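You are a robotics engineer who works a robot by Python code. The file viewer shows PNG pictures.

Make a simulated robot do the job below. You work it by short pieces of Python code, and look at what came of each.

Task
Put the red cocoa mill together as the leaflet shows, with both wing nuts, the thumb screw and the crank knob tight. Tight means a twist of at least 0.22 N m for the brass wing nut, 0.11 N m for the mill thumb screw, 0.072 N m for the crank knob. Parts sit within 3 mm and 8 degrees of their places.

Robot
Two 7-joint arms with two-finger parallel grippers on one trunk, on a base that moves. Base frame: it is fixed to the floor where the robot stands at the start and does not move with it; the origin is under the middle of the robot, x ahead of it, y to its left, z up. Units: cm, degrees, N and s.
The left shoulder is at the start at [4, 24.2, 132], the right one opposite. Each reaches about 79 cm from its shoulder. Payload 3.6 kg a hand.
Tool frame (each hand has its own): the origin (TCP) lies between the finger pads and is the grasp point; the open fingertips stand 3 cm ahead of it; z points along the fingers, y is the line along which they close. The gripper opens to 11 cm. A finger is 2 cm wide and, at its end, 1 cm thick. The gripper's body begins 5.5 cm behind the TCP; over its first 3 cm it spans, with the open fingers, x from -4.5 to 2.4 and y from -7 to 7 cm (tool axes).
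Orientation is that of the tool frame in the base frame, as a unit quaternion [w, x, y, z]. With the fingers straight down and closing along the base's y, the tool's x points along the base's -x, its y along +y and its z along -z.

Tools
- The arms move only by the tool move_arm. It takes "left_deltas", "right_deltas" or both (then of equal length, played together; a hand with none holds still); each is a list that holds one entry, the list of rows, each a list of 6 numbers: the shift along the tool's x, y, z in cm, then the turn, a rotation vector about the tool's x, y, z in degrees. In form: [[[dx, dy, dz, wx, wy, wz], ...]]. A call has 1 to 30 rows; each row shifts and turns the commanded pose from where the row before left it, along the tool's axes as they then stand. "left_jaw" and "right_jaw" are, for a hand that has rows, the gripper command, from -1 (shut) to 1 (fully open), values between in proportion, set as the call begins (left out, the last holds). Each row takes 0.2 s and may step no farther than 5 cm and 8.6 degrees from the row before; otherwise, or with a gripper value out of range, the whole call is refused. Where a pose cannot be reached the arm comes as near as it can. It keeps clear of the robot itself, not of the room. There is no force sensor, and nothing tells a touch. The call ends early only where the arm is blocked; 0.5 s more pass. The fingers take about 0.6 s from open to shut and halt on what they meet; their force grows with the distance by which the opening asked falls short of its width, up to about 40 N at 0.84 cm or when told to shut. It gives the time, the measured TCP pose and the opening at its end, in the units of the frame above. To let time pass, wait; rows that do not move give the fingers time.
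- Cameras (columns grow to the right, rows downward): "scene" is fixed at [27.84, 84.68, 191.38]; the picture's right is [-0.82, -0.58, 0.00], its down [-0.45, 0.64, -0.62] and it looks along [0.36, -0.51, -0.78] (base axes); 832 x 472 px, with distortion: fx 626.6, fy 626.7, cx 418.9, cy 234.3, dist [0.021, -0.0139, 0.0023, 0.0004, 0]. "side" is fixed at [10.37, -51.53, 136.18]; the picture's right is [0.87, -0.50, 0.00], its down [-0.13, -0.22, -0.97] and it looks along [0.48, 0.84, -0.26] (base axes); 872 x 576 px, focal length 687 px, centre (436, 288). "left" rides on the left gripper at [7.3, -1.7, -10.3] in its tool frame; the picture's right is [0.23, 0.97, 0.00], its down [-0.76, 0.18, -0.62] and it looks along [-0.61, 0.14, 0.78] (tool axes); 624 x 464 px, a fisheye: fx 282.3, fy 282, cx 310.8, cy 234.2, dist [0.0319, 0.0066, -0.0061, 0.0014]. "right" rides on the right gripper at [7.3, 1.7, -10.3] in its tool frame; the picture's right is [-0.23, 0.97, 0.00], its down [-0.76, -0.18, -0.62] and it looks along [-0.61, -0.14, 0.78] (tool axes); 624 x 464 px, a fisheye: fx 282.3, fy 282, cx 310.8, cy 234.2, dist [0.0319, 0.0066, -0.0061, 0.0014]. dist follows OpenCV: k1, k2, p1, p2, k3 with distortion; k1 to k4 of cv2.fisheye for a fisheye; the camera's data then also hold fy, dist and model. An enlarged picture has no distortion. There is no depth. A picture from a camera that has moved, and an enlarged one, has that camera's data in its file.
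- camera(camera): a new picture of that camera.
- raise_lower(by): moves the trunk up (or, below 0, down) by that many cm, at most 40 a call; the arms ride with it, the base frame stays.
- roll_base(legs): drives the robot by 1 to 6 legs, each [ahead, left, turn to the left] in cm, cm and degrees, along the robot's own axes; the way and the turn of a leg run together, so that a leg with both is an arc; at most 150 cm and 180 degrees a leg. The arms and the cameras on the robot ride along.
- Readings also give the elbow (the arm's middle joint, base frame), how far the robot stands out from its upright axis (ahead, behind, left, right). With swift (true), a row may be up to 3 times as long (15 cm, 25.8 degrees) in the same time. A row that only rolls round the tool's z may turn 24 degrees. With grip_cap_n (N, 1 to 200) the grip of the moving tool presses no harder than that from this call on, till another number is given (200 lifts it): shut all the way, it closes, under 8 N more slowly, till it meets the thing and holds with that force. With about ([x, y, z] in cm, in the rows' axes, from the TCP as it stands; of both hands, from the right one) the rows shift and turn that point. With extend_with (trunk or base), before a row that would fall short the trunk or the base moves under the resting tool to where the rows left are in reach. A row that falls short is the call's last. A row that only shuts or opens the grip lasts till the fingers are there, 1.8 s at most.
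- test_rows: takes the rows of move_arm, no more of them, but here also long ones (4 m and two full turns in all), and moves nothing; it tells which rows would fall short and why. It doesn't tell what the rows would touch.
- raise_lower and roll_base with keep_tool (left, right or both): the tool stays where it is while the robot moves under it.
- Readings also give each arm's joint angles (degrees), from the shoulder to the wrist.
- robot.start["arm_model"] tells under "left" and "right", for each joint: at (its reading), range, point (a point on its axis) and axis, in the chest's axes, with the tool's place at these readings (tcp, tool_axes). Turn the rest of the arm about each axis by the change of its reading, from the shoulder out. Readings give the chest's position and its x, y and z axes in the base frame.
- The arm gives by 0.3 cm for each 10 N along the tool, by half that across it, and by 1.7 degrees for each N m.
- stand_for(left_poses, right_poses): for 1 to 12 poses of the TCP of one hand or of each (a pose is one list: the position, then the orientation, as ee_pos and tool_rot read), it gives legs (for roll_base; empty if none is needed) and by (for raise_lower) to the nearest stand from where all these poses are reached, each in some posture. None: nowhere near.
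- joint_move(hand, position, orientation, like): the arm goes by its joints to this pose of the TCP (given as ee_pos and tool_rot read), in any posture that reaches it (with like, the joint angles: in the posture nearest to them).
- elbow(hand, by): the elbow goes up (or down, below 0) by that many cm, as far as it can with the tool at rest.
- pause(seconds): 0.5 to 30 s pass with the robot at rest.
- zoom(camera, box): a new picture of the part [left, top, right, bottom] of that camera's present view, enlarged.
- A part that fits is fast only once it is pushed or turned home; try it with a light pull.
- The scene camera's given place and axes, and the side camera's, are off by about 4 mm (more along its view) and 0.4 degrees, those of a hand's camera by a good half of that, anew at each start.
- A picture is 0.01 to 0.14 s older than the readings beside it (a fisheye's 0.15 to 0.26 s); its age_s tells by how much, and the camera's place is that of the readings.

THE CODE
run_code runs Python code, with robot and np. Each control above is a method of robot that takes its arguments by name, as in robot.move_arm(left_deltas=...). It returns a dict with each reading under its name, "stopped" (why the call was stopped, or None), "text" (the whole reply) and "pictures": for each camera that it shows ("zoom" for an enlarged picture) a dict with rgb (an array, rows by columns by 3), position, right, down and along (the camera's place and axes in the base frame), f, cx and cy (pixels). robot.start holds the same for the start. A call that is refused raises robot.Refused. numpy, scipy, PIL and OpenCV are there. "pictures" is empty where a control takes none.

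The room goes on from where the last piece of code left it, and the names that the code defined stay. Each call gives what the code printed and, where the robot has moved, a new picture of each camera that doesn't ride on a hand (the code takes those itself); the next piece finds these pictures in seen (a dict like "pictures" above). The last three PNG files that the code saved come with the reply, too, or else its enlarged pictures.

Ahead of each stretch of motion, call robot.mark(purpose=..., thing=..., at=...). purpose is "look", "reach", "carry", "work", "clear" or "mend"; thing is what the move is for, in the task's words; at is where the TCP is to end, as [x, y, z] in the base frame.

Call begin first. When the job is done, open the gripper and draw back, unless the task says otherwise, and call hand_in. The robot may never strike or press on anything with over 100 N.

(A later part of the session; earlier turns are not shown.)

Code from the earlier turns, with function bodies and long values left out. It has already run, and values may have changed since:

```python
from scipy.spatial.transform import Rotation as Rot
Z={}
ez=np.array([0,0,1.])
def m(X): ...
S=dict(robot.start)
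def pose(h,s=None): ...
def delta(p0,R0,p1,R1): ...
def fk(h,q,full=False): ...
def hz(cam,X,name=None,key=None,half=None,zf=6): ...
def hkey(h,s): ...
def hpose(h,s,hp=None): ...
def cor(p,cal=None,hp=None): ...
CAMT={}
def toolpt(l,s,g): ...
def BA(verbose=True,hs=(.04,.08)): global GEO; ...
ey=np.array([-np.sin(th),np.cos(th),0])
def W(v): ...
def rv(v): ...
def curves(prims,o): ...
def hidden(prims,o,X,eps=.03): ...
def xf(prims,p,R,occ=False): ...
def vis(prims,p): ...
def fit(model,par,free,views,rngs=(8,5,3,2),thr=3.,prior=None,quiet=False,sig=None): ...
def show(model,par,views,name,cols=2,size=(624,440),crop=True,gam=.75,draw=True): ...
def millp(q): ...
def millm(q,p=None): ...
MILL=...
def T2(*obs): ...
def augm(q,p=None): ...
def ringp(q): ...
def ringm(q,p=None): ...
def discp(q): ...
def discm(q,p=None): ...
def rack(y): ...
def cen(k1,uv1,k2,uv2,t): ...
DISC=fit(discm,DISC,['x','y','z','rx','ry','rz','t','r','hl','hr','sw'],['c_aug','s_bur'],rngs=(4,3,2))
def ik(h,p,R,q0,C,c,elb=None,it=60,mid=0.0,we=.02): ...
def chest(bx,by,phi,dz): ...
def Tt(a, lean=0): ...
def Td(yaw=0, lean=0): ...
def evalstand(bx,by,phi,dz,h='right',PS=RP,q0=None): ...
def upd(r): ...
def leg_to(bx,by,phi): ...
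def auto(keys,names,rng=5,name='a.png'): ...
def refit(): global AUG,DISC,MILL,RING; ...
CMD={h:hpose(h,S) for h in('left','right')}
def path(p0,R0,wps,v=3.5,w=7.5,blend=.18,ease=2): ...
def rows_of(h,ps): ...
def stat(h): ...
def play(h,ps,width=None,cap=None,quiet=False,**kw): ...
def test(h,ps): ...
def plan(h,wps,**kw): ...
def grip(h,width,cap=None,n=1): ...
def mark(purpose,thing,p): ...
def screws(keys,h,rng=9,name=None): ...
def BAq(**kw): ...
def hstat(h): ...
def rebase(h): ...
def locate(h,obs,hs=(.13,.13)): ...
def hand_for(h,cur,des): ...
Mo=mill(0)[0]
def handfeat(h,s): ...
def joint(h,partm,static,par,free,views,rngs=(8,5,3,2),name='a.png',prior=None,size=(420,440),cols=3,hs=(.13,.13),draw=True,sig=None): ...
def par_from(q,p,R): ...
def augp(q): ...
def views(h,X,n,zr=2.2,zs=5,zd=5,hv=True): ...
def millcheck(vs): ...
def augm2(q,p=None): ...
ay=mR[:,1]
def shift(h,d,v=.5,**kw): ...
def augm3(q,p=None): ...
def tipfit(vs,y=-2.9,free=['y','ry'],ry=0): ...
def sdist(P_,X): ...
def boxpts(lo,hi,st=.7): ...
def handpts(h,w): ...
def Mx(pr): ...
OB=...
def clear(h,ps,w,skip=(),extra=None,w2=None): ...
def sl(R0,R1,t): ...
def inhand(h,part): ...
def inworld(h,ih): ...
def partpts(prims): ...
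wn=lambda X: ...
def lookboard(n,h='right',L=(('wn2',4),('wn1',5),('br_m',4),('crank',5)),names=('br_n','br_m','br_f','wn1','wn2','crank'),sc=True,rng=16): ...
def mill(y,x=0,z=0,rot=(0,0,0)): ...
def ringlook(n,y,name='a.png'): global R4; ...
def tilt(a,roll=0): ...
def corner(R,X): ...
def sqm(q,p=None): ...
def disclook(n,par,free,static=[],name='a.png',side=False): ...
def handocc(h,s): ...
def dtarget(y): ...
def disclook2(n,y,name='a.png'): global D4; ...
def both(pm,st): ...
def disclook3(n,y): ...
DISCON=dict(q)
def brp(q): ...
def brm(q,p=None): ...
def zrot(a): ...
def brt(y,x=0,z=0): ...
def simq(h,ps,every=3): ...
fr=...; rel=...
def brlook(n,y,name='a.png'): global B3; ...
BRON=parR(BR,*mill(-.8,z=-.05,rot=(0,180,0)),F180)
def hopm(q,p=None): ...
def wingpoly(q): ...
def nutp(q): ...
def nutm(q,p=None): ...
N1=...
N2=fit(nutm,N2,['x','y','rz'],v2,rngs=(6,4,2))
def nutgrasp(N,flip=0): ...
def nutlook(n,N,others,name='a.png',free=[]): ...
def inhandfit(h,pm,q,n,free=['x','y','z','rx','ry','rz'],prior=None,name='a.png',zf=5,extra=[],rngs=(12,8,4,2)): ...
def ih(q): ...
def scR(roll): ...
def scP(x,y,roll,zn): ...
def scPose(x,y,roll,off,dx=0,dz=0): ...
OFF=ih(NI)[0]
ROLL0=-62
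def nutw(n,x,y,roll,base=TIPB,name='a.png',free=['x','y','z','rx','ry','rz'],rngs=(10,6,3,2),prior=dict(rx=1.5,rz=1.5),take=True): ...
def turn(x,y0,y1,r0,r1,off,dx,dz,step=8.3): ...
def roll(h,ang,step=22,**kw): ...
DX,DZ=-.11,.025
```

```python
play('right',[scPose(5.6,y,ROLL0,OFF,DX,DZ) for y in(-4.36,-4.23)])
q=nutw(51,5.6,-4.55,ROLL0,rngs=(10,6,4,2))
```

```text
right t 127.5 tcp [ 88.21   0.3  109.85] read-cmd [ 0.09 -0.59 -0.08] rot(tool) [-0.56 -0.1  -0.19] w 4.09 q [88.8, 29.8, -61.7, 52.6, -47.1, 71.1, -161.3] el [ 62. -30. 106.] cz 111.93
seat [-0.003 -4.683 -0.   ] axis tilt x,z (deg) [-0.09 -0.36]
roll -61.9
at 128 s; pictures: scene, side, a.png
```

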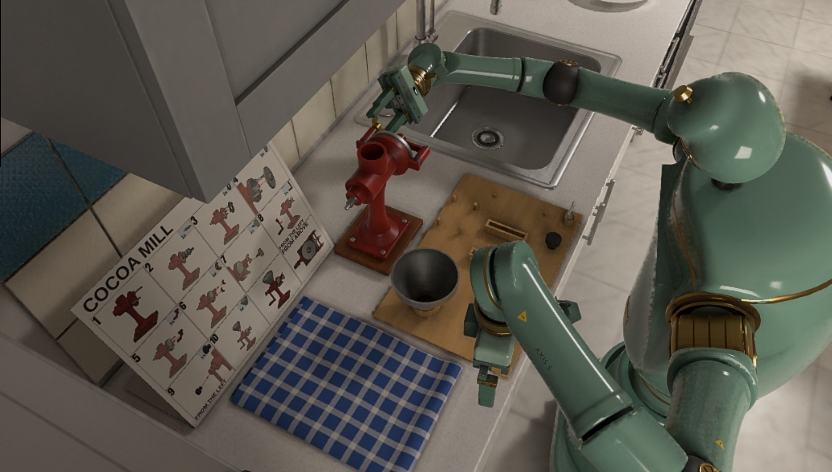

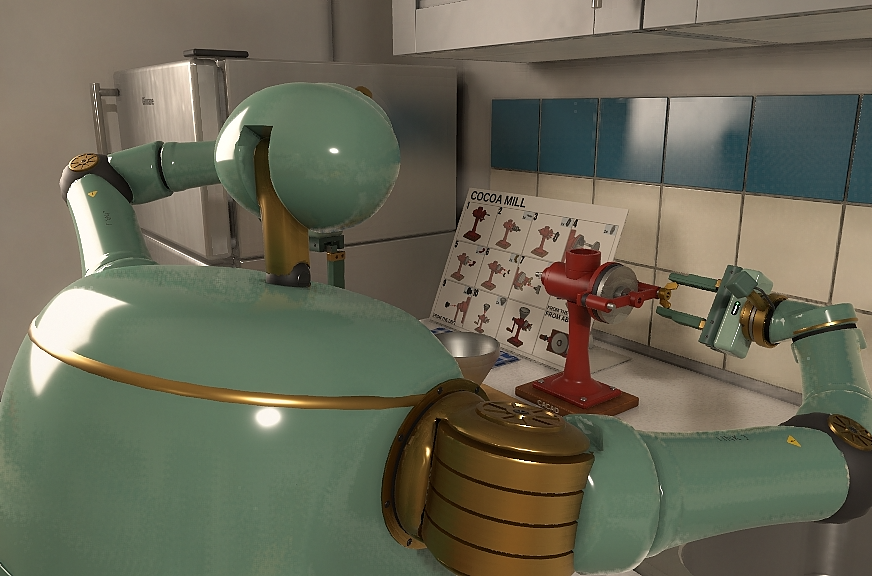

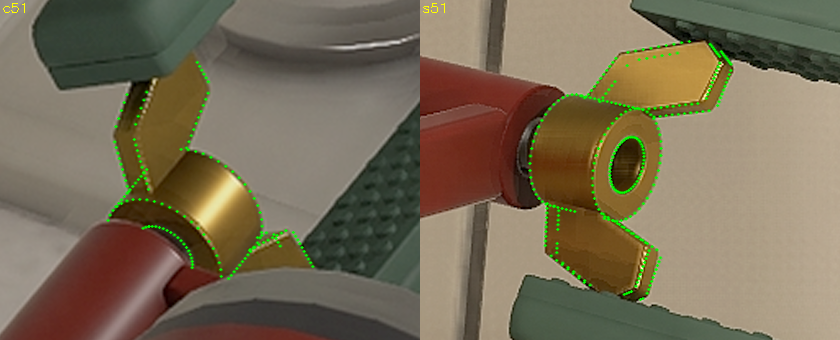

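```python
play('right',turn(5.6,-4.23,-4.2,ROLL0,ROLL0+360,OFF,DX,DZ,step=8.4))
q=nutw(52,5.6,-4.55,ROLL0+360,rngs=(12,7,4,2))
```

```text
right t 136.9 tcp [ 88.12   0.48 110.03] read-cmd [-0.01 -0.43  0.1 ] rot(tool) [-0.64 -0.42 -0.19] w 4.09 q [116.5, 26.9, -131.0, 52.7, 21.0, 74.6, 167.0] el [ 62. -29. 117.] cz 112.31
seat [ 0.001 -4.558  0.002] axis tilt x,z (deg) [ 0.14 -0.27]
roll 296.7
at 137 s; pictures: scene, side, a.png
```

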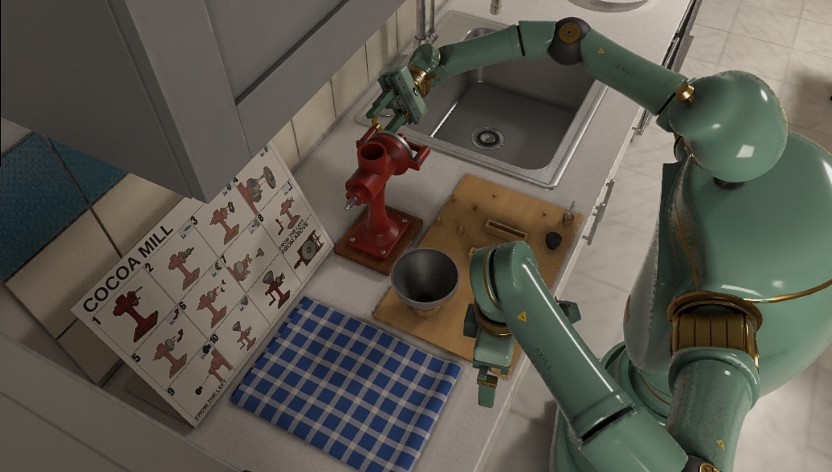

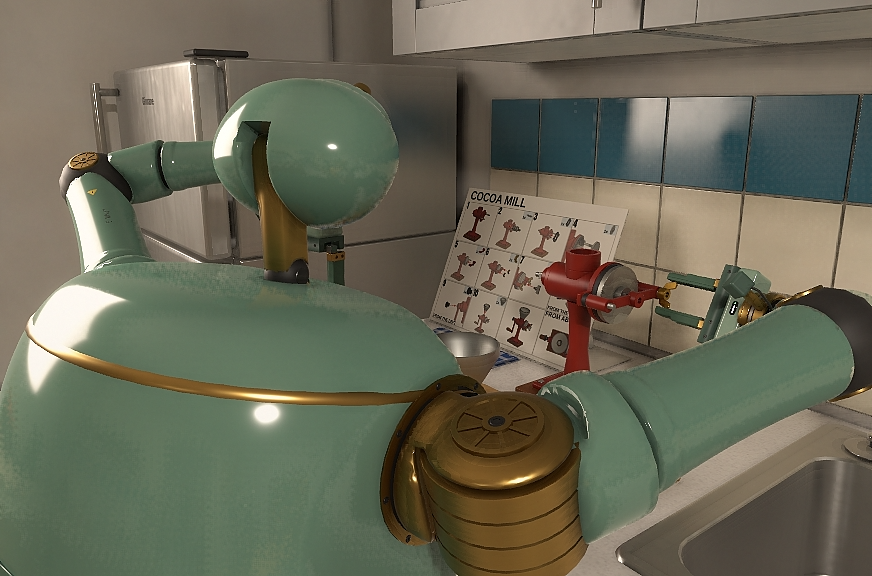

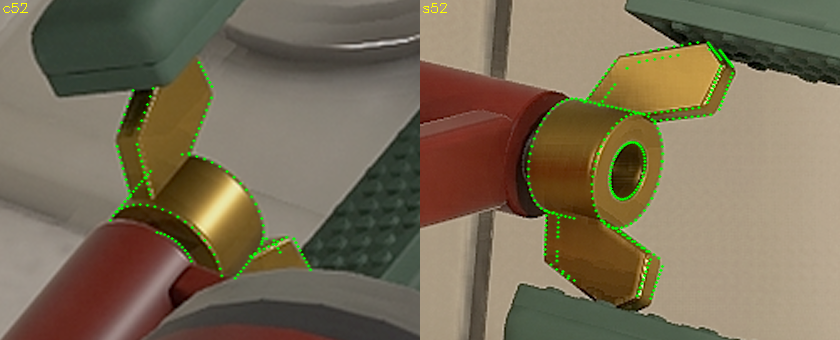

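```python
def roll(h,ang,step=22,width=None,cap=None,quiet=False,first=None):
    p,R=CMD[h];n=int(np.ceil(abs(ang)/step))+1;wt=np.ones(n);wt[0]=wt[-1]=.5
    d=wt/wt.sum()*ang;rows=[[0,0,0,0,0,float(x)] for x in d];args={}
    pre_=[]
    if width is not None: args[h+'_jaw']=float(np.clip(2*width/11-1,-1,1));pre_=[[0.]*6]*2
    if first is not None: pre_=pre_+[delta(p,R,*first)];p,R=first
    if cap is not None: args['grip_cap_n']=cap
    args[h+'_deltas']=[pre_+rows]
    r=upd(robot.move_arm(**args));CMD[h]=(p,R@rv([0,0,ang]))
    if r.get('stopped'): print(r['text'])
    if not quiet: stat(h)
    return r
DX,DZ=-.12,.01;YL=.2;ZT=(0,0,3.68)
roll('right',-360,width=5.0,first=scPose(5.6,-4.558+YL,ROLL0+360-1,ZT,DX,DZ))
q=nutw(53,5.6,-4.56,ROLL0,name=None)
roll('right',360,step=18,width=0)
q=nutw(54,5.6,-4.44,ROLL0)
```

```text
right t 141.8 tcp [ 87.89   0.3  110.  ] read-cmd [-0.15 -0.45  0.07] rot(tool) [-0.75 -0.34 -0.95] w 4.97 q [88.4, 30.2, -61.6, 53.7, -46.7, 70.0, -162.5] el [ 62. -31. 106.] cz 112.22
seat [ 0.005 -4.556  0.002] axis tilt x,z (deg) [ 0.09 -0.12]
roll -62.7
right t 147.1 tcp [ 88.02   0.48 109.93] read-cmd [-0.03 -0.27  0.  ] rot(tool) [-0.48 -0.47 -0.34] w 4.06 q [116.8, 27.5, -130.1, 53.4, 20.2, 74.0, 166.6] el [ 62. -30. 117.] cz 112.24
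seat [-0.005 -4.437  0.007] axis tilt x,z (deg) [-0.02 -0.13]
roll -62.9
at 147 s; pictures: scene, side, a.png
```

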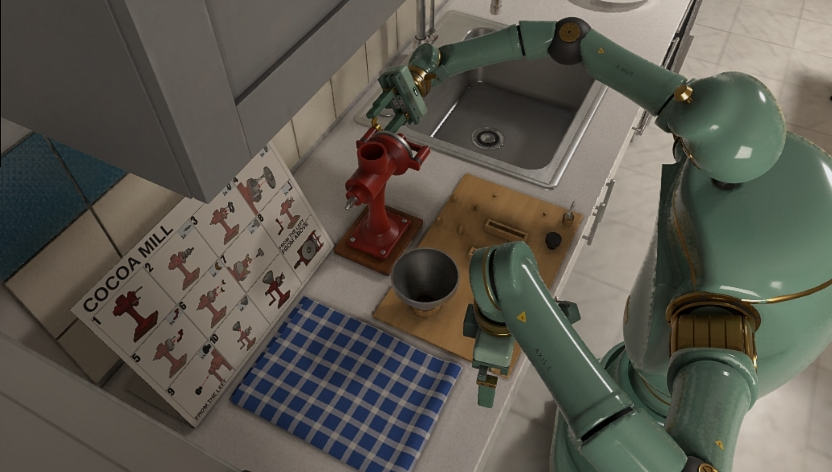

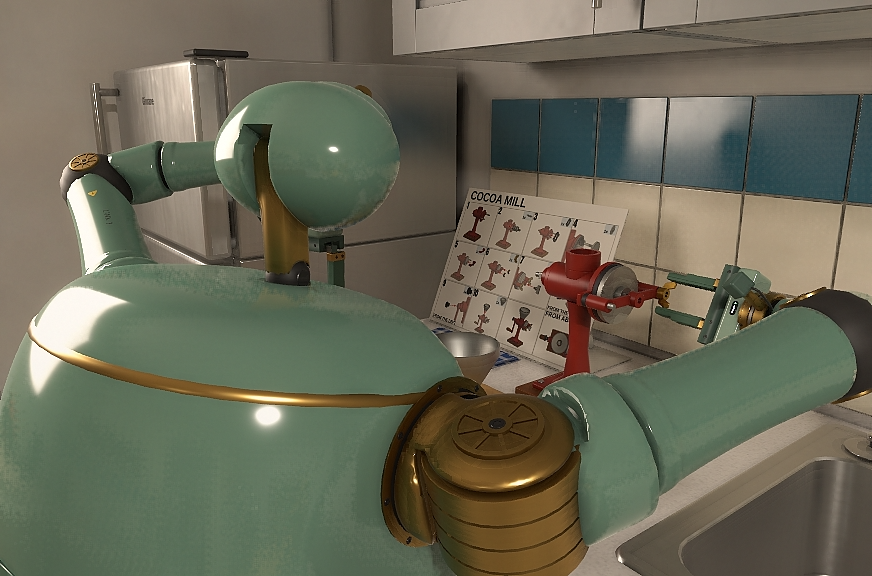

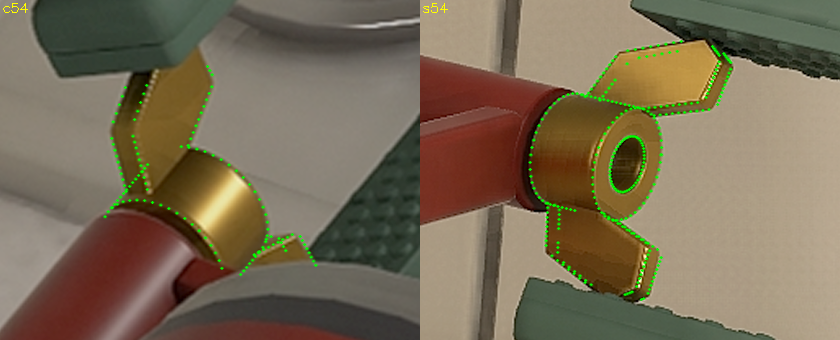

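```python
roll('right',-360,width=5.0,first=scPose(5.6,-4.437+YL,ROLL0+360-1,ZT,DX,DZ))
roll('right',360,step=18,width=0)
q=nutw(55,5.6,-4.31,ROLL0,name=None)
hz('scene',Mo-3*ey,None,'c55b',zf=6);hz('side',Mo-3*ey,None,'s55b',zf=6)
md=both(brm,millm(MILL)+xf(discp(DISC)[:2],*fr(DISCON))+nutm(q))
BRON=fit(md,BRON,['x','y','z','rx','ry','rz'],['c55b','s55b'],rngs=(5,3,2));rel(BRON);show(md,BRON,['c55b','s55b'],'a.png')
```

```text
right t 151.9 tcp [ 88.04   0.51 110.05] read-cmd [-0.   -0.36  0.12] rot(tool) [-0.68 -0.69 -0.78] w 4.94 q [88.9, 30.5, -62.4, 54.4, -46.2, 69.0, -161.7] el [ 61. -31. 106.] cz 112.03
right t 157.5 tcp [ 88.05   0.68 110.02] read-cmd [ 0.01 -0.19  0.09] rot(tool) [-0.4  -0.16 -0.5 ] w 4.07 q [117.5, 27.2, -130.6, 53.4, 20.5, 74.4, 166.3] el [ 62. -30. 117.] cz 111.73
seat [ 0.008 -4.305  0.006] axis tilt x,z (deg) [0.04 0.11]
roll -65.2
x=82.576(0.005) y=7.958(0.005) z=109.869(0.006) rx=0.129(0.110) ry=0.103(0.036) rz=-0.045(0.060) | n [191, 334] med 0.50
in mill frame [ 0.036 -0.818 -0.062] rot [ 0.13 -0.01 -0.2 ]
at 158 s; pictures: scene, side, a.png
```

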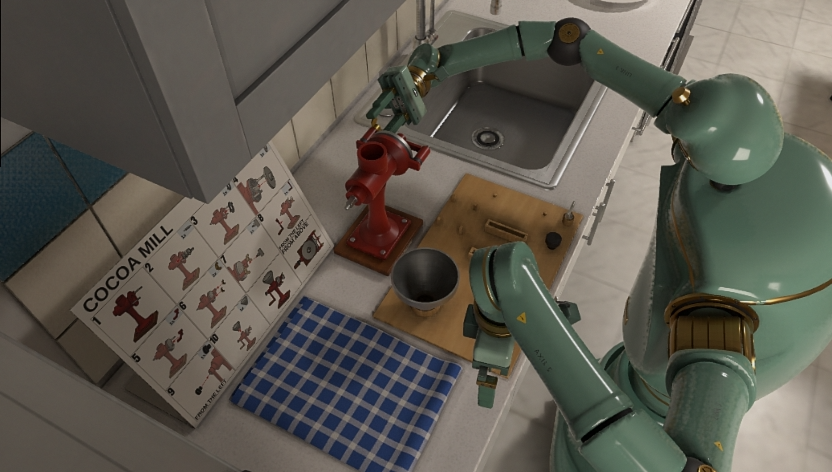

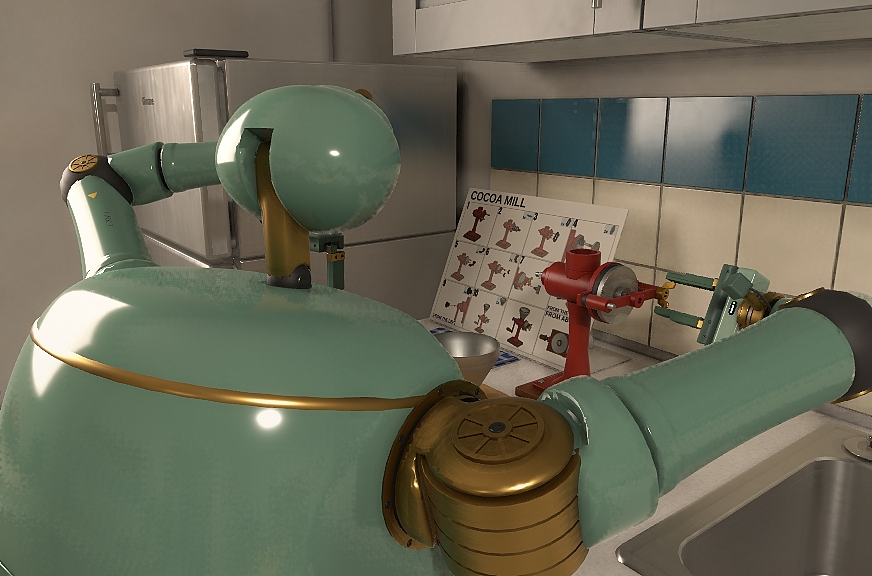

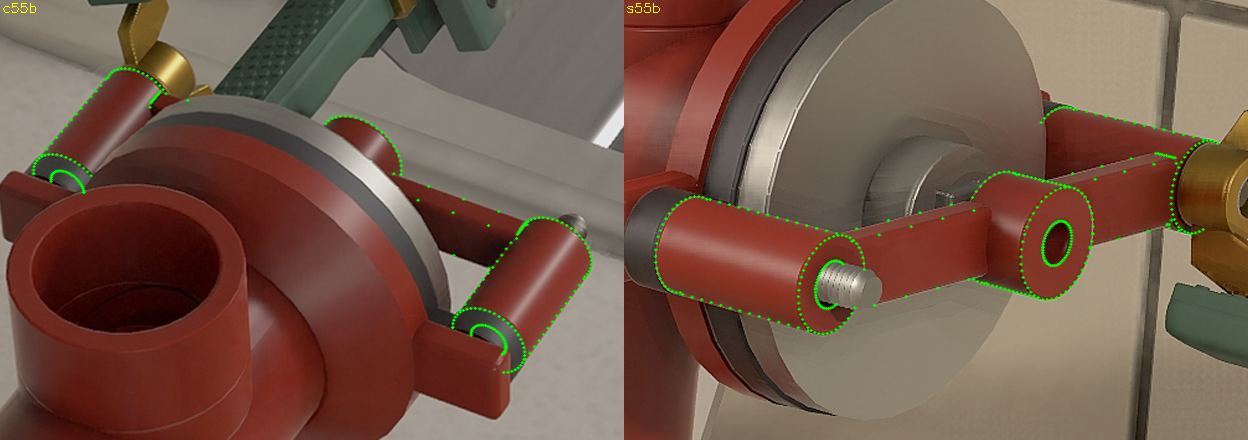

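```python
ZH=(0,0,3.22);HUBB=np.array([[1.,0,0],[0,0,-1],[0,1,0]])
RL=ROLL0+360-1
roll('right',7-RL,width=5.0,first=scPose(5.6,-4.305+YL,RL,ZH,DX,DZ))
grip('right',0,cap=25,n=2)
NH=dict(N1,x=0,y=0,z=3.22,rx=0,ry=0,rz=18,base=HUBB)
NH=inhandfit('right',nutp,NH,56,free=['x','y','z','rz'],prior=dict(z=.05),name='b.png')
roll('right',280,step=15)
NH=inhandfit('right',nutp,NH,57,free=['x','y','z','rz'],prior=dict(z=.05),name='c.png')
q=nutw(57,5.6,-4.22,287+NH['rz'],base=HUBB)
```

```text
right t 161.8 tcp [ 88.08   1.16 110.01] read-cmd [ 0.04 -0.3   0.08] rot(tool) [-0.48  0.45 -0.71] w 4.97 q [92.6, 30.8, -71.8, 53.1, -36.1, 67.6, -96.0] el [ 62. -31. 108.] cz 112.15
right t 163.6 tcp [ 88.12   1.15 110.05] read-cmd [ 0.08 -0.32  0.12] rot(tool) [-0.42  0.39 -0.65] w 1.63 q [92.7, 30.7, -71.9, 52.9, -36.2, 67.9, -96.0] el [ 62. -31. 108.] cz 112.15
x=0.091(0.014) y=0.038(0.004) z=3.102(0.025) rz=19.619(0.079) | n [194] med 0.50
right t 168.1 tcp [ 88.09   1.2  110.01] read-cmd [ 0.05 -0.26  0.08] rot(tool) [-0.63 -0.7  -0.53] w 1.5 q [116.3, 27.3, -128.4, 53.8, 19.8, 72.3, 157.1] el [ 62. -30. 117.] cz 112.03
x=0.121(0.020) y=0.030(0.007) z=3.100(0.035) rz=21.088(0.177) | n [132] med 0.85
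seat [-0.077 -4.264  0.003] axis tilt x,z (deg) [-0.14 -1.15]
roll 309.7
at 168 s; pictures: scene, side, b.png, c.png, a.png
```

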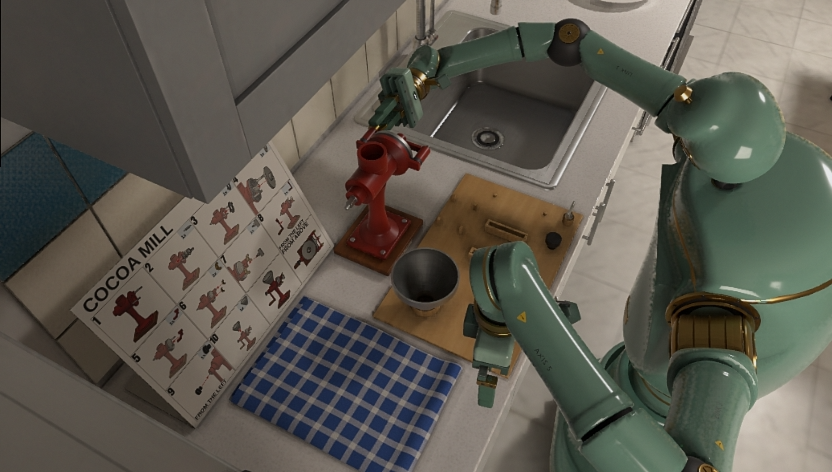

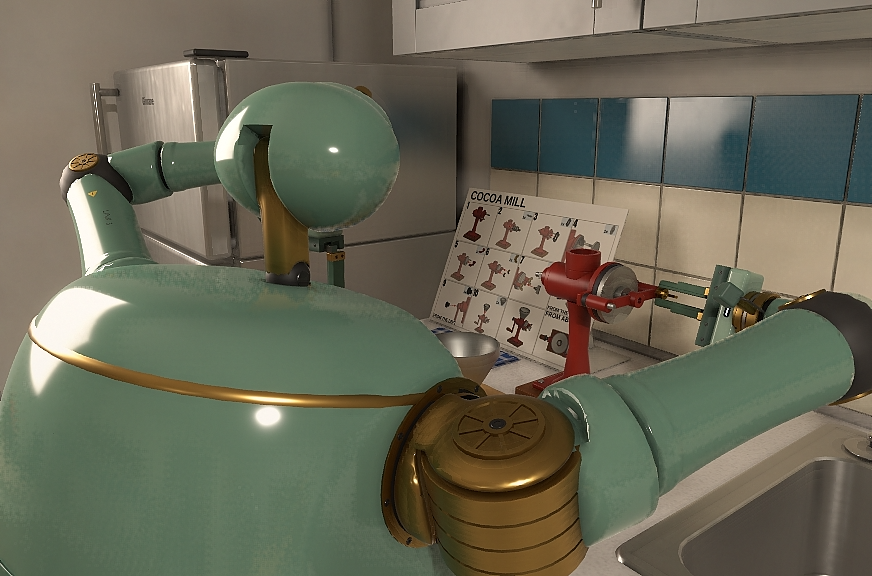

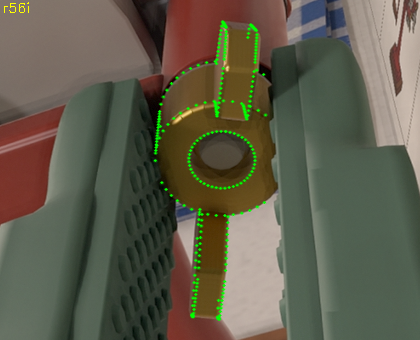

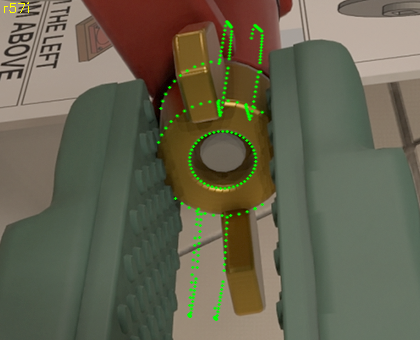

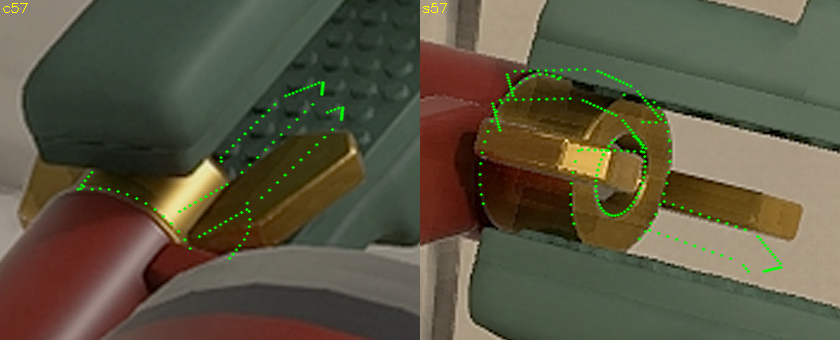

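```python
NH=inhandfit('right',nutp,dict(NH,rz=0,x=.05),57,free=['x','y','z','rz'],prior=dict(z=.05),name='b.png')
q=nutw(57,5.6,-4.22,287+NH['rz'],base=HUBB,take=False,free=['y','ry'])
print(q['y']-MILL['y'])
```

```text
x=0.106(0.020) y=0.036(0.005) z=3.117(0.036) rz=1.974(0.079) | n [202] med 0.86
seat [ 0.    -4.215  0.   ] axis tilt x,z (deg) [0. 0.]
roll 289.3
-4.199524457253559
at 168 s; pictures: b.png, a.png
```

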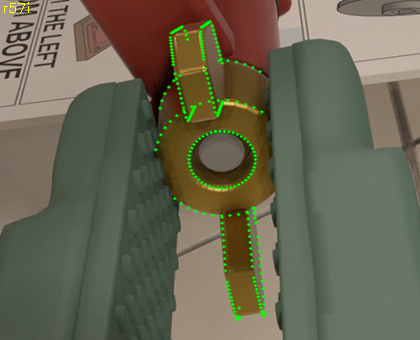

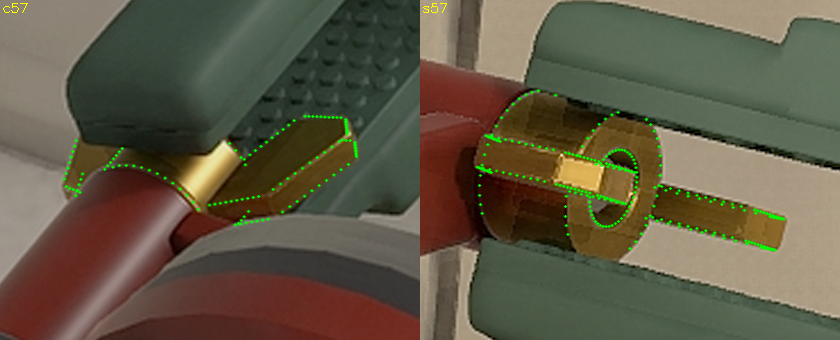

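```python
RL=287
roll('right',-178,width=5.0,first=scPose(5.6,-4.215+YL-.05,RL,ZH,DX,DZ));RL-=178
def tq(h,n,pm,q,rngs=(12,8,4,2),name=None):
    q=inhandfit(h,pm,q,n,free=['x','y','z','rz'],prior=dict(z=.05),name=name,rngs=rngs)
    p,R=pose(h);cam=Z[f'{h[0]}{n}i'];A=np.stack([cam['right'],cam['down'],cam['along']],1)@CAMT[h][1].T
    l1=np.degrees(Rot.from_matrix(CMD[h][1].T@R).as_rotvec())[2];l2=np.degrees(Rot.from_matrix(CMD[h][1].T@A).as_rotvec())[2]
    C=np.array(S['chest axes']).T;l3=np.degrees(Rot.from_matrix(CMD[h][1].T@C@fk(h,S[h+'_joint angles'])[1]).as_rotvec())[2]
    print(f'   roll {RL} lag read {l1:.2f} cam {l2:.2f} fk {l3:.2f} | rel {q["rz"]:.1f} w {S[h+"_gripper_width"]}');return q
roll('right',45,step=15,width=0,quiet=True);RL+=45
NH=tq('right',58,nutp,dict(NH,rz=0))
for i in range(3):
    roll('right',15,step=8,quiet=True);RL+=15;NH=tq('right',59+i,nutp,NH,name='a.png')
    if NH['rz']<-3: break
```

```text
right t 171.4 tcp [ 88.09   1.28 109.97] read-cmd [ 0.05 -0.22  0.04] rot(tool) [ 0.53  0.27 -0.63] w 5.0 q [100.2, 31.4, -89.8, 52.2, -17.6, 67.1, -2.1] el [ 62. -31. 111.] cz 112.13
x=0.144(0.014) y=0.033(0.004) z=3.110(0.028) rz=-0.068(0.083) | n [177] med 0.68
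   roll 154 lag read -0.32 cam -0.23 fk -0.32 | rel -0.1 w 1.51
x=0.130(0.014) y=0.029(0.004) z=3.145(0.027) rz=-0.115(0.079) | n [165] med 0.50
   roll 169 lag read -0.76 cam -0.54 fk -0.69 | rel -0.1 w 1.51
x=0.125(0.013) y=0.022(0.004) z=3.153(0.024) rz=0.167(0.079) | n [180] med 0.50
   roll 184 lag read -0.42 cam -0.24 fk -0.40 | rel 0.2 w 1.51
x=0.104(0.015) y=0.012(0.005) z=3.191(0.026) rz=0.490(0.089) | n [188] med 0.61
   roll 199 lag read -0.30 cam -0.33 fk -0.46 | rel 0.5 w 1.51
at 177 s; pictures: scene, side, a.png
```

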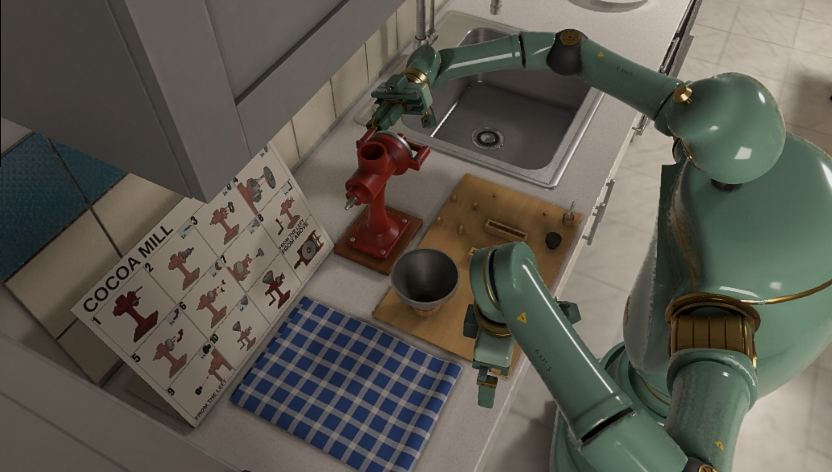

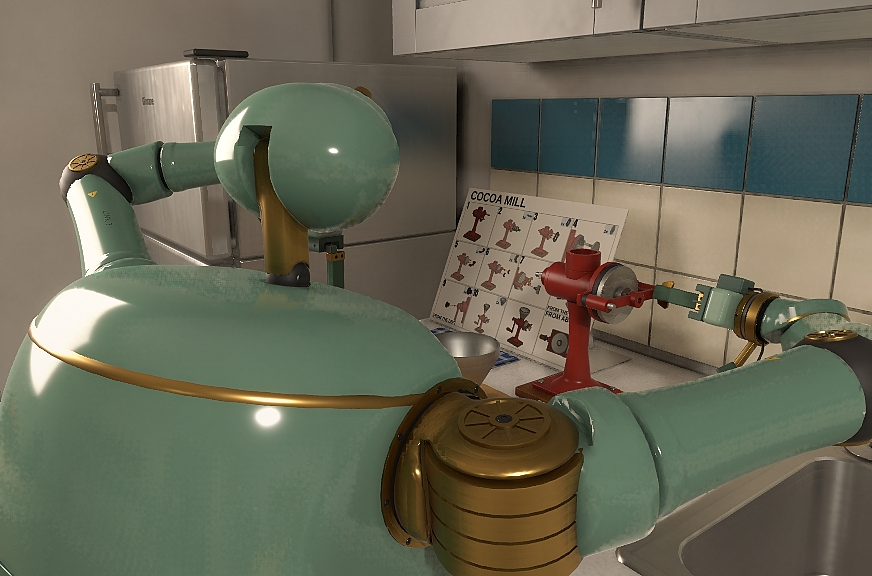

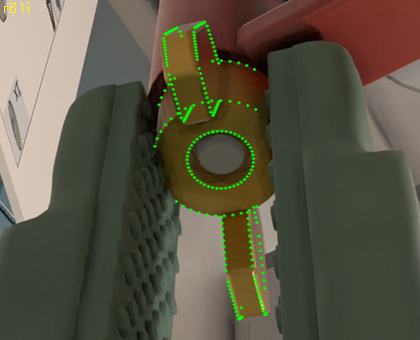

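```python
for i in range(5):
    roll('right',15,step=8,quiet=True);RL+=15;NH=tq('right',62+i,nutp,NH,name='a.png')
    if NH['rz']<-1.0 or S['right_gripper_width']>1.54: break
```

```text
x=0.109(0.013) y=0.022(0.004) z=3.185(0.024) rz=-0.517(0.090) | n [187] med 0.73
   roll 214 lag read -0.56 cam -0.49 fk -0.63 | rel -0.5 w 1.51
x=0.155(0.015) y=0.042(0.005) z=3.057(0.026) rz=-2.929(0.085) | n [192] med 0.76
   roll 229 lag read -0.92 cam -0.84 fk -0.95 | rel -2.9 w 1.52
at 179 s; pictures: scene, side, a.png
```

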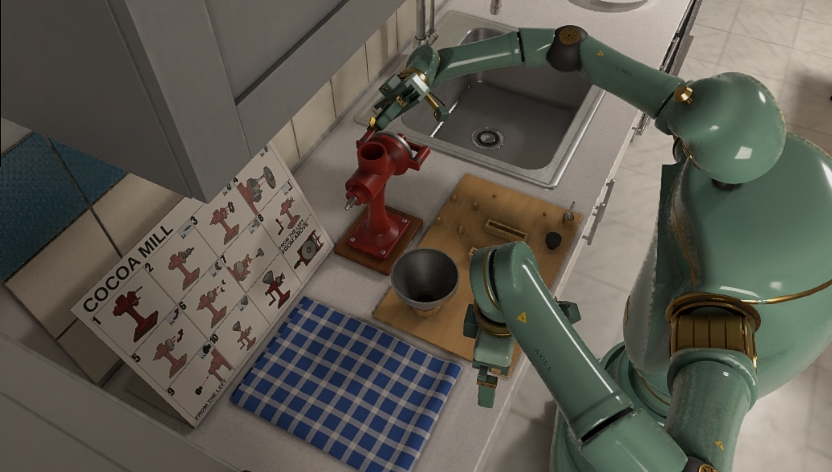

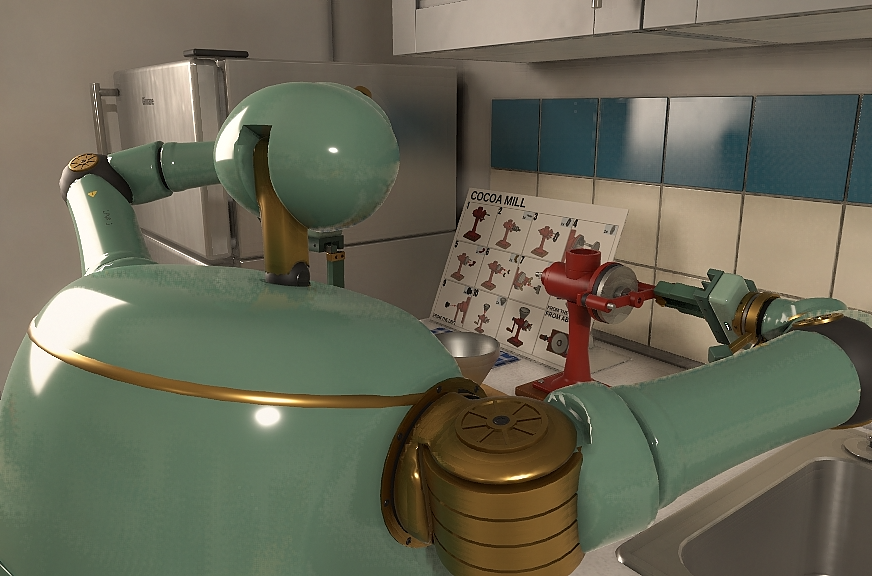

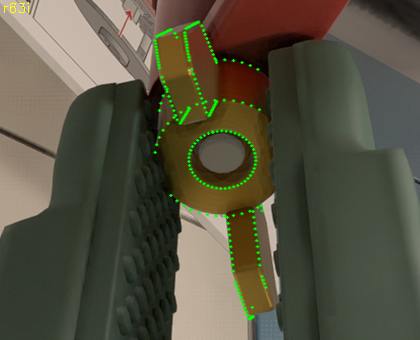

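```python
for i in range(2):
    roll('right',6,step=6,quiet=True);RL+=6;NH=tq('right',64+i,nutp,dict(NH,rz=NH['rz']-3),name='a.png',rngs=(16,10,5,2))
    if NH['rz']<-9: break
```

```text
x=0.151(0.014) y=0.024(0.005) z=3.133(0.027) rz=-6.359(0.103) | n [179] med 0.76
   roll 235 lag read -0.97 cam -0.87 fk -0.97 | rel -6.4 w 1.55
x=0.092(0.014) y=0.025(0.006) z=3.147(0.027) rz=-13.368(0.110) | n [183] med 0.74
   roll 241 lag read -0.87 cam -0.76 fk -0.90 | rel -13.4 w 1.56
at 180 s; pictures: scene, side, a.png
```

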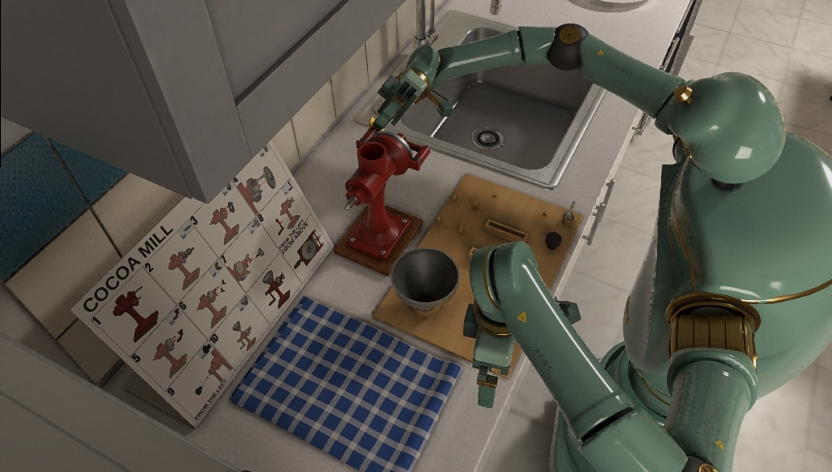

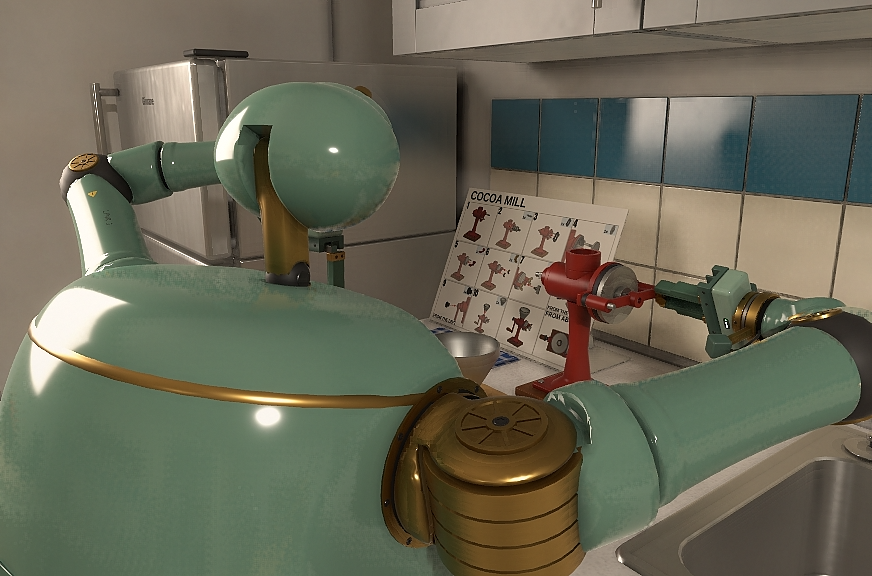

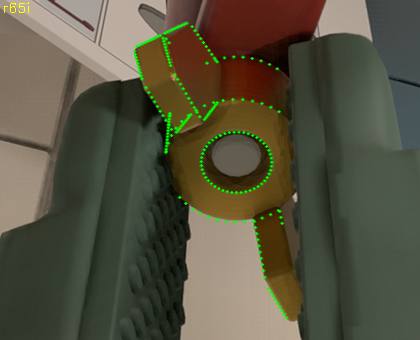

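```python
grip('right',0,cap=200,n=1)
for i in range(2):
    roll('right',6,step=6,quiet=True);RL+=6;NH=tq('right',66+i,nutp,dict(NH,rz=NH['rz']-2),name='a.png',rngs=(16,10,5,2));print('nut angle',RL+NH['rz'])
```

```text
right t 180.9 tcp [ 88.     1.15 109.95] read-cmd [-0.04 -0.35  0.02] rot(tool) [ 0.07 -0.7  -0.76] w 1.54 q [112.7, 29.2, -118.8, 53.5, 10.9, 69.6, 115.8] el [ 62. -30. 115.] cz 112.13
x=0.130(0.016) y=0.029(0.006) z=3.135(0.031) rz=-16.598(0.121) | n [173] med 0.74
   roll 247 lag read -0.77 cam -0.62 fk -0.72 | rel -16.6 w 1.57
nut angle 230.40202083386635
x=0.172(0.015) y=0.036(0.005) z=3.095(0.028) rz=-22.511(0.119) | n [150] med 0.63
   roll 253 lag read -0.74 cam -0.61 fk -0.74 | rel -22.5 w 1.57
nut angle 230.48882214181305
at 182 s; pictures: scene, side, a.png
```

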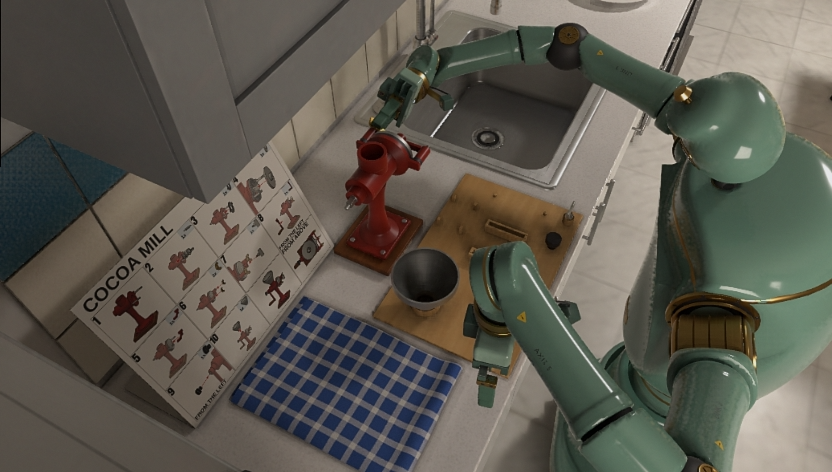

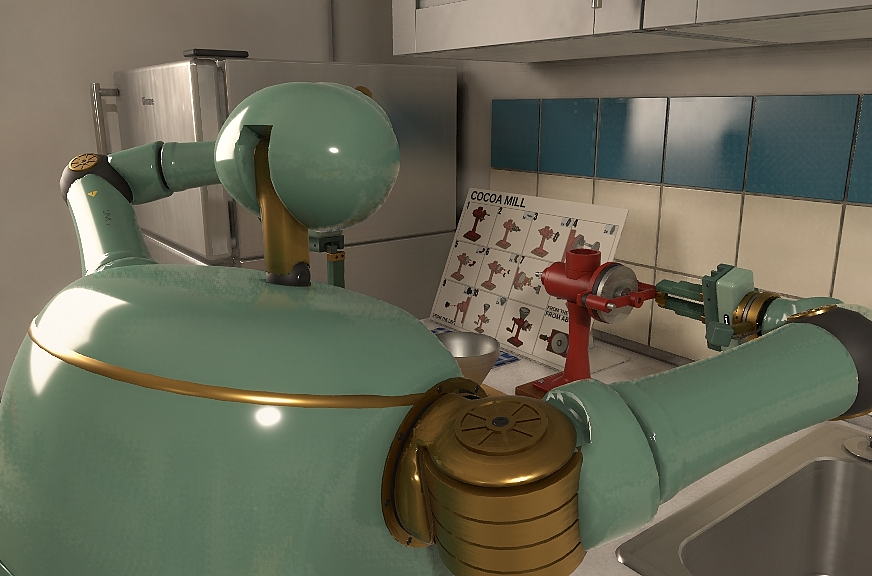

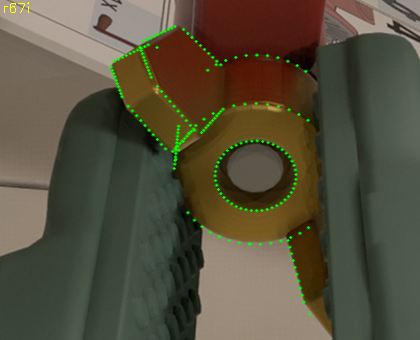

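```python
for i in range(4):
    roll('right',4,step=6,quiet=True);RL+=4;NH=tq('right',68+i,nutp,dict(NH,rz=NH['rz']-2),name='a.png',rngs=(16,10,5,2));print('nut angle',RL+NH['rz'])
    p,R=pose('right')
    if np.degrees(Rot.from_matrix(CMD['right'][1].T@R).as_rotvec())[2]<-1.15 or RL+NH['rz']>240: break
```

```text
x=0.206(0.013) y=0.034(0.004) z=3.095(0.024) rz=-25.848(0.125) | n [155] med 0.55
   roll 257 lag read -0.90 cam -0.61 fk -0.84 | rel -25.8 w 1.57
nut angle 231.15163145272166
x=0.182(0.015) y=0.035(0.005) z=3.085(0.027) rz=-29.518(0.149) | n [149] med 0.70
   roll 261 lag read -1.21 cam -1.11 fk -1.24 | rel -29.5 w 1.56
nut angle 231.4824362864145
at 184 s; pictures: scene, side, a.png
```

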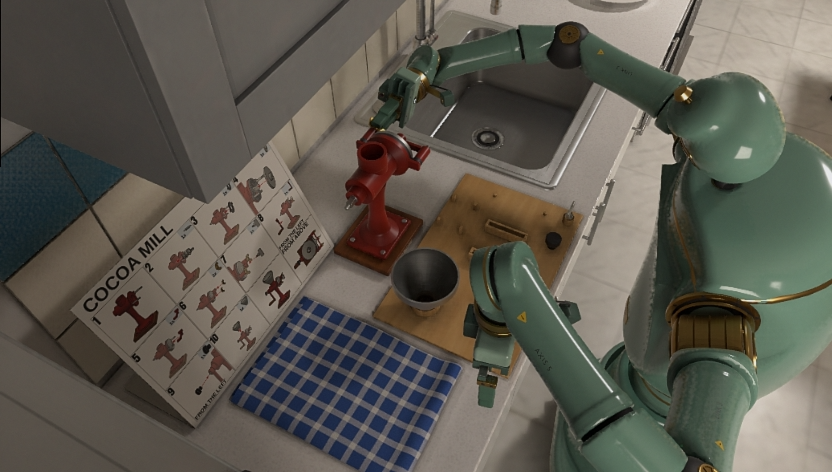

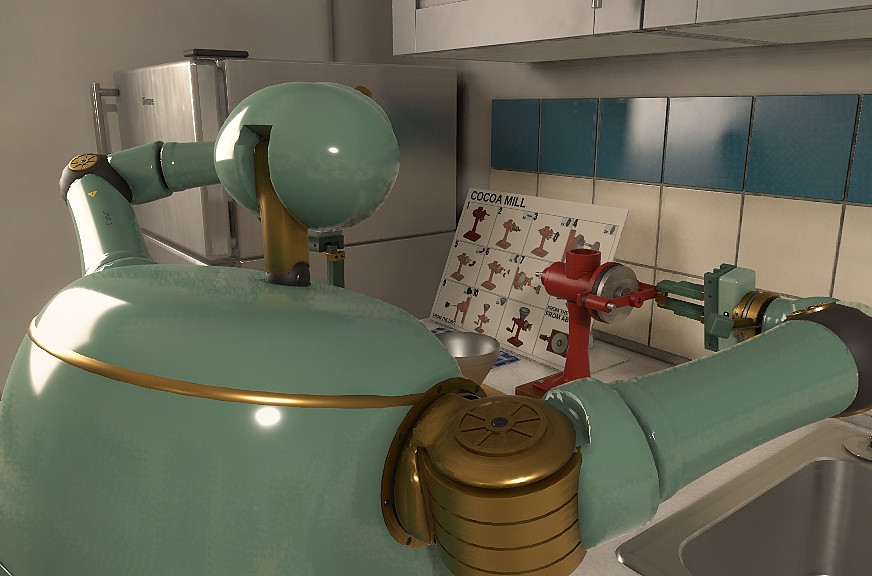

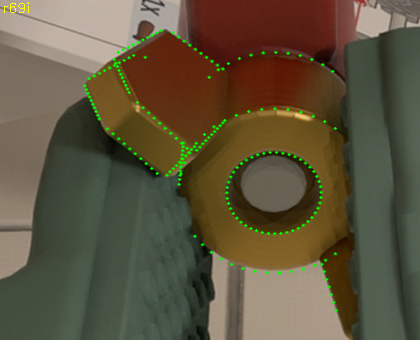

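```python
roll('right',3,step=6,quiet=True);RL+=3;NH=tq('right',72,nutp,dict(NH,rz=NH['rz']-1),name='a.png',rngs=(16,10,5,2));print('nut angle',RL+NH['rz'])
```

```text
x=0.166(0.016) y=0.036(0.005) z=3.103(0.029) rz=-30.126(0.136) | n [149] med 0.70
   roll 264 lag read -1.12 cam -1.00 fk -1.20 | rel -30.1 w 1.57
nut angle 233.87361717637512
at 184 s; pictures: scene, side, a.png
```

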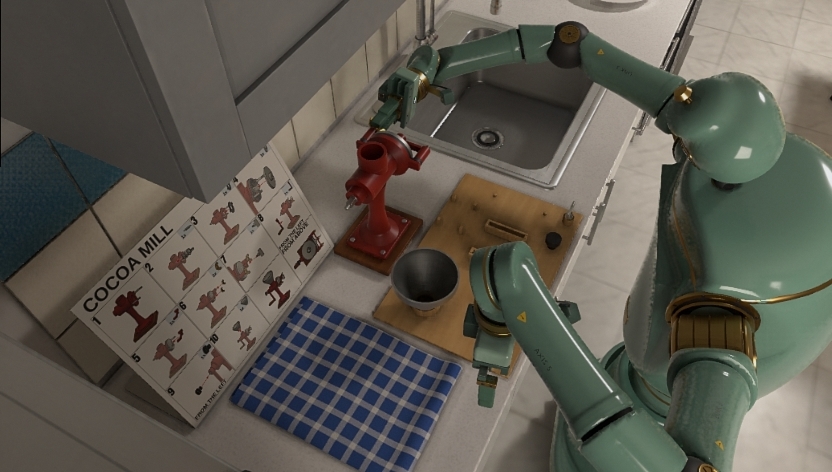

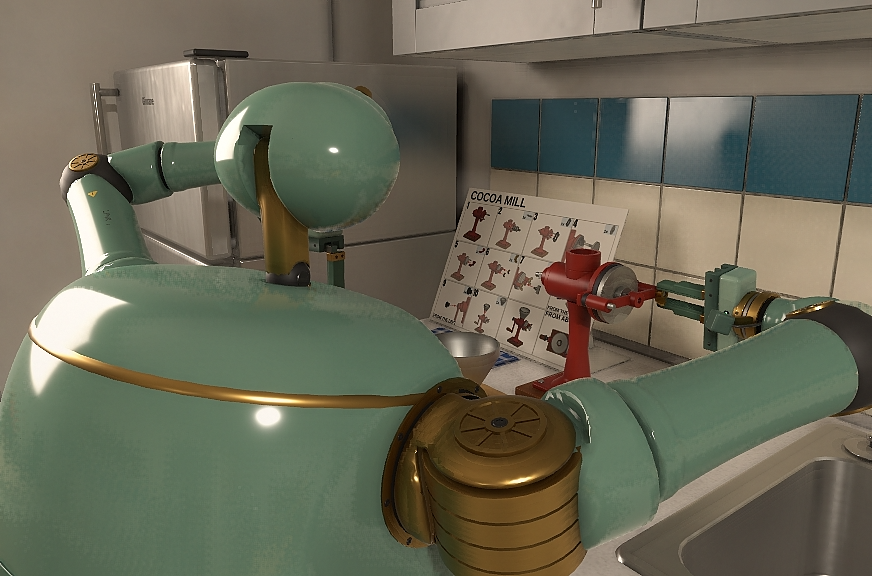

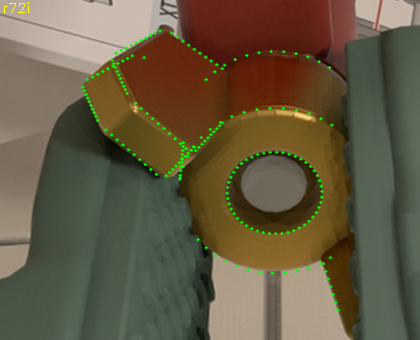

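```python
mark('clear','brass wing nut',CMD['right'][0]-ay*4)
grip('right',5.2)
NH=tq('right',73,nutp,NH,name=None,rngs=(16,10,5,2))
NF=nutw(73,5.6,-4.19,233,base=HUBB,free=['y','ry'])
OB['nF']=xf(nutp(N1),*fr(NF))
tp,tR=CMD['right']
for flip in(0,180):
    pg,Rg=nutgrasp(N2,flip);print(flip,m(Rg[:,0]))
    sv_=CMD['right'];CMD['right']=(pg+3*ez,Rg);clear('right',plan('right',[(pg+.1*ez,Rg)]),5.2);CMD['right']=sv_
    C=np.array(S['chest axes']).T;c=np.array(S['chest position'])
    for q7 in(-100,60):
        q_,e,pts=ik('right',pg,Rg,[128,-3,-114,84,-84,82,q7],C,c);print(q_.round(0),round(e,2),m(pts[3]).round(0))
```

```text
right t 184.7 tcp [ 88.09   1.06 110.03] read-cmd [ 0.05 -0.45  0.1 ] rot(tool) [-0.36 -0.71 -0.48] w 5.16 q [114.2, 28.3, -123.0, 53.1, 14.7, 71.2, 136.8] el [ 62. -30. 116.] cz 112.13
x=0.063(0.010) y=-0.048(0.003) z=3.301(0.017) rz=-31.145(0.090) | n [245] med 0.63
   roll 264 lag read -0.48 cam -0.45 fk -0.55 | rel -31.1 w 5.16
seat [ 0.    -4.176  0.   ] axis tilt x,z (deg) [ 0. -0.]
roll 232.2
0 [-0.998  0.06   0.   ]
clearance {'counter': (2.22, 0), 'board': (0.97, 0), 'hopper': (0.98, 0), 'crank': (2.19, 0), 'n2': (0.61, 0)} of 1
[ 126.  -15. -112.   77.  -84.   84. -107.] 0.0 [ 57.  -7. 123.]
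[ 125.  -14. -110.   77.  -87.   86. -107.] 0.0 [ 57.  -7. 122.]
180 [ 0.998 -0.06   0.   ]
clearance {'counter': (2.22, 0), 'board': (0.97, 0), 'hopper': (0.98, 0), 'crank': (2.19, 0), 'n2': (0.61, 0)} of 1
[ 132.  -17. -118.   77.  -73.   78.   71.] 0.0 [ 55.  -6. 125.]
[ 127.  -15. -112.   77.  -83.   83.   73.] 0.0 [ 57.  -7. 123.]
at 185 s; pictures: scene, side, a.png
```

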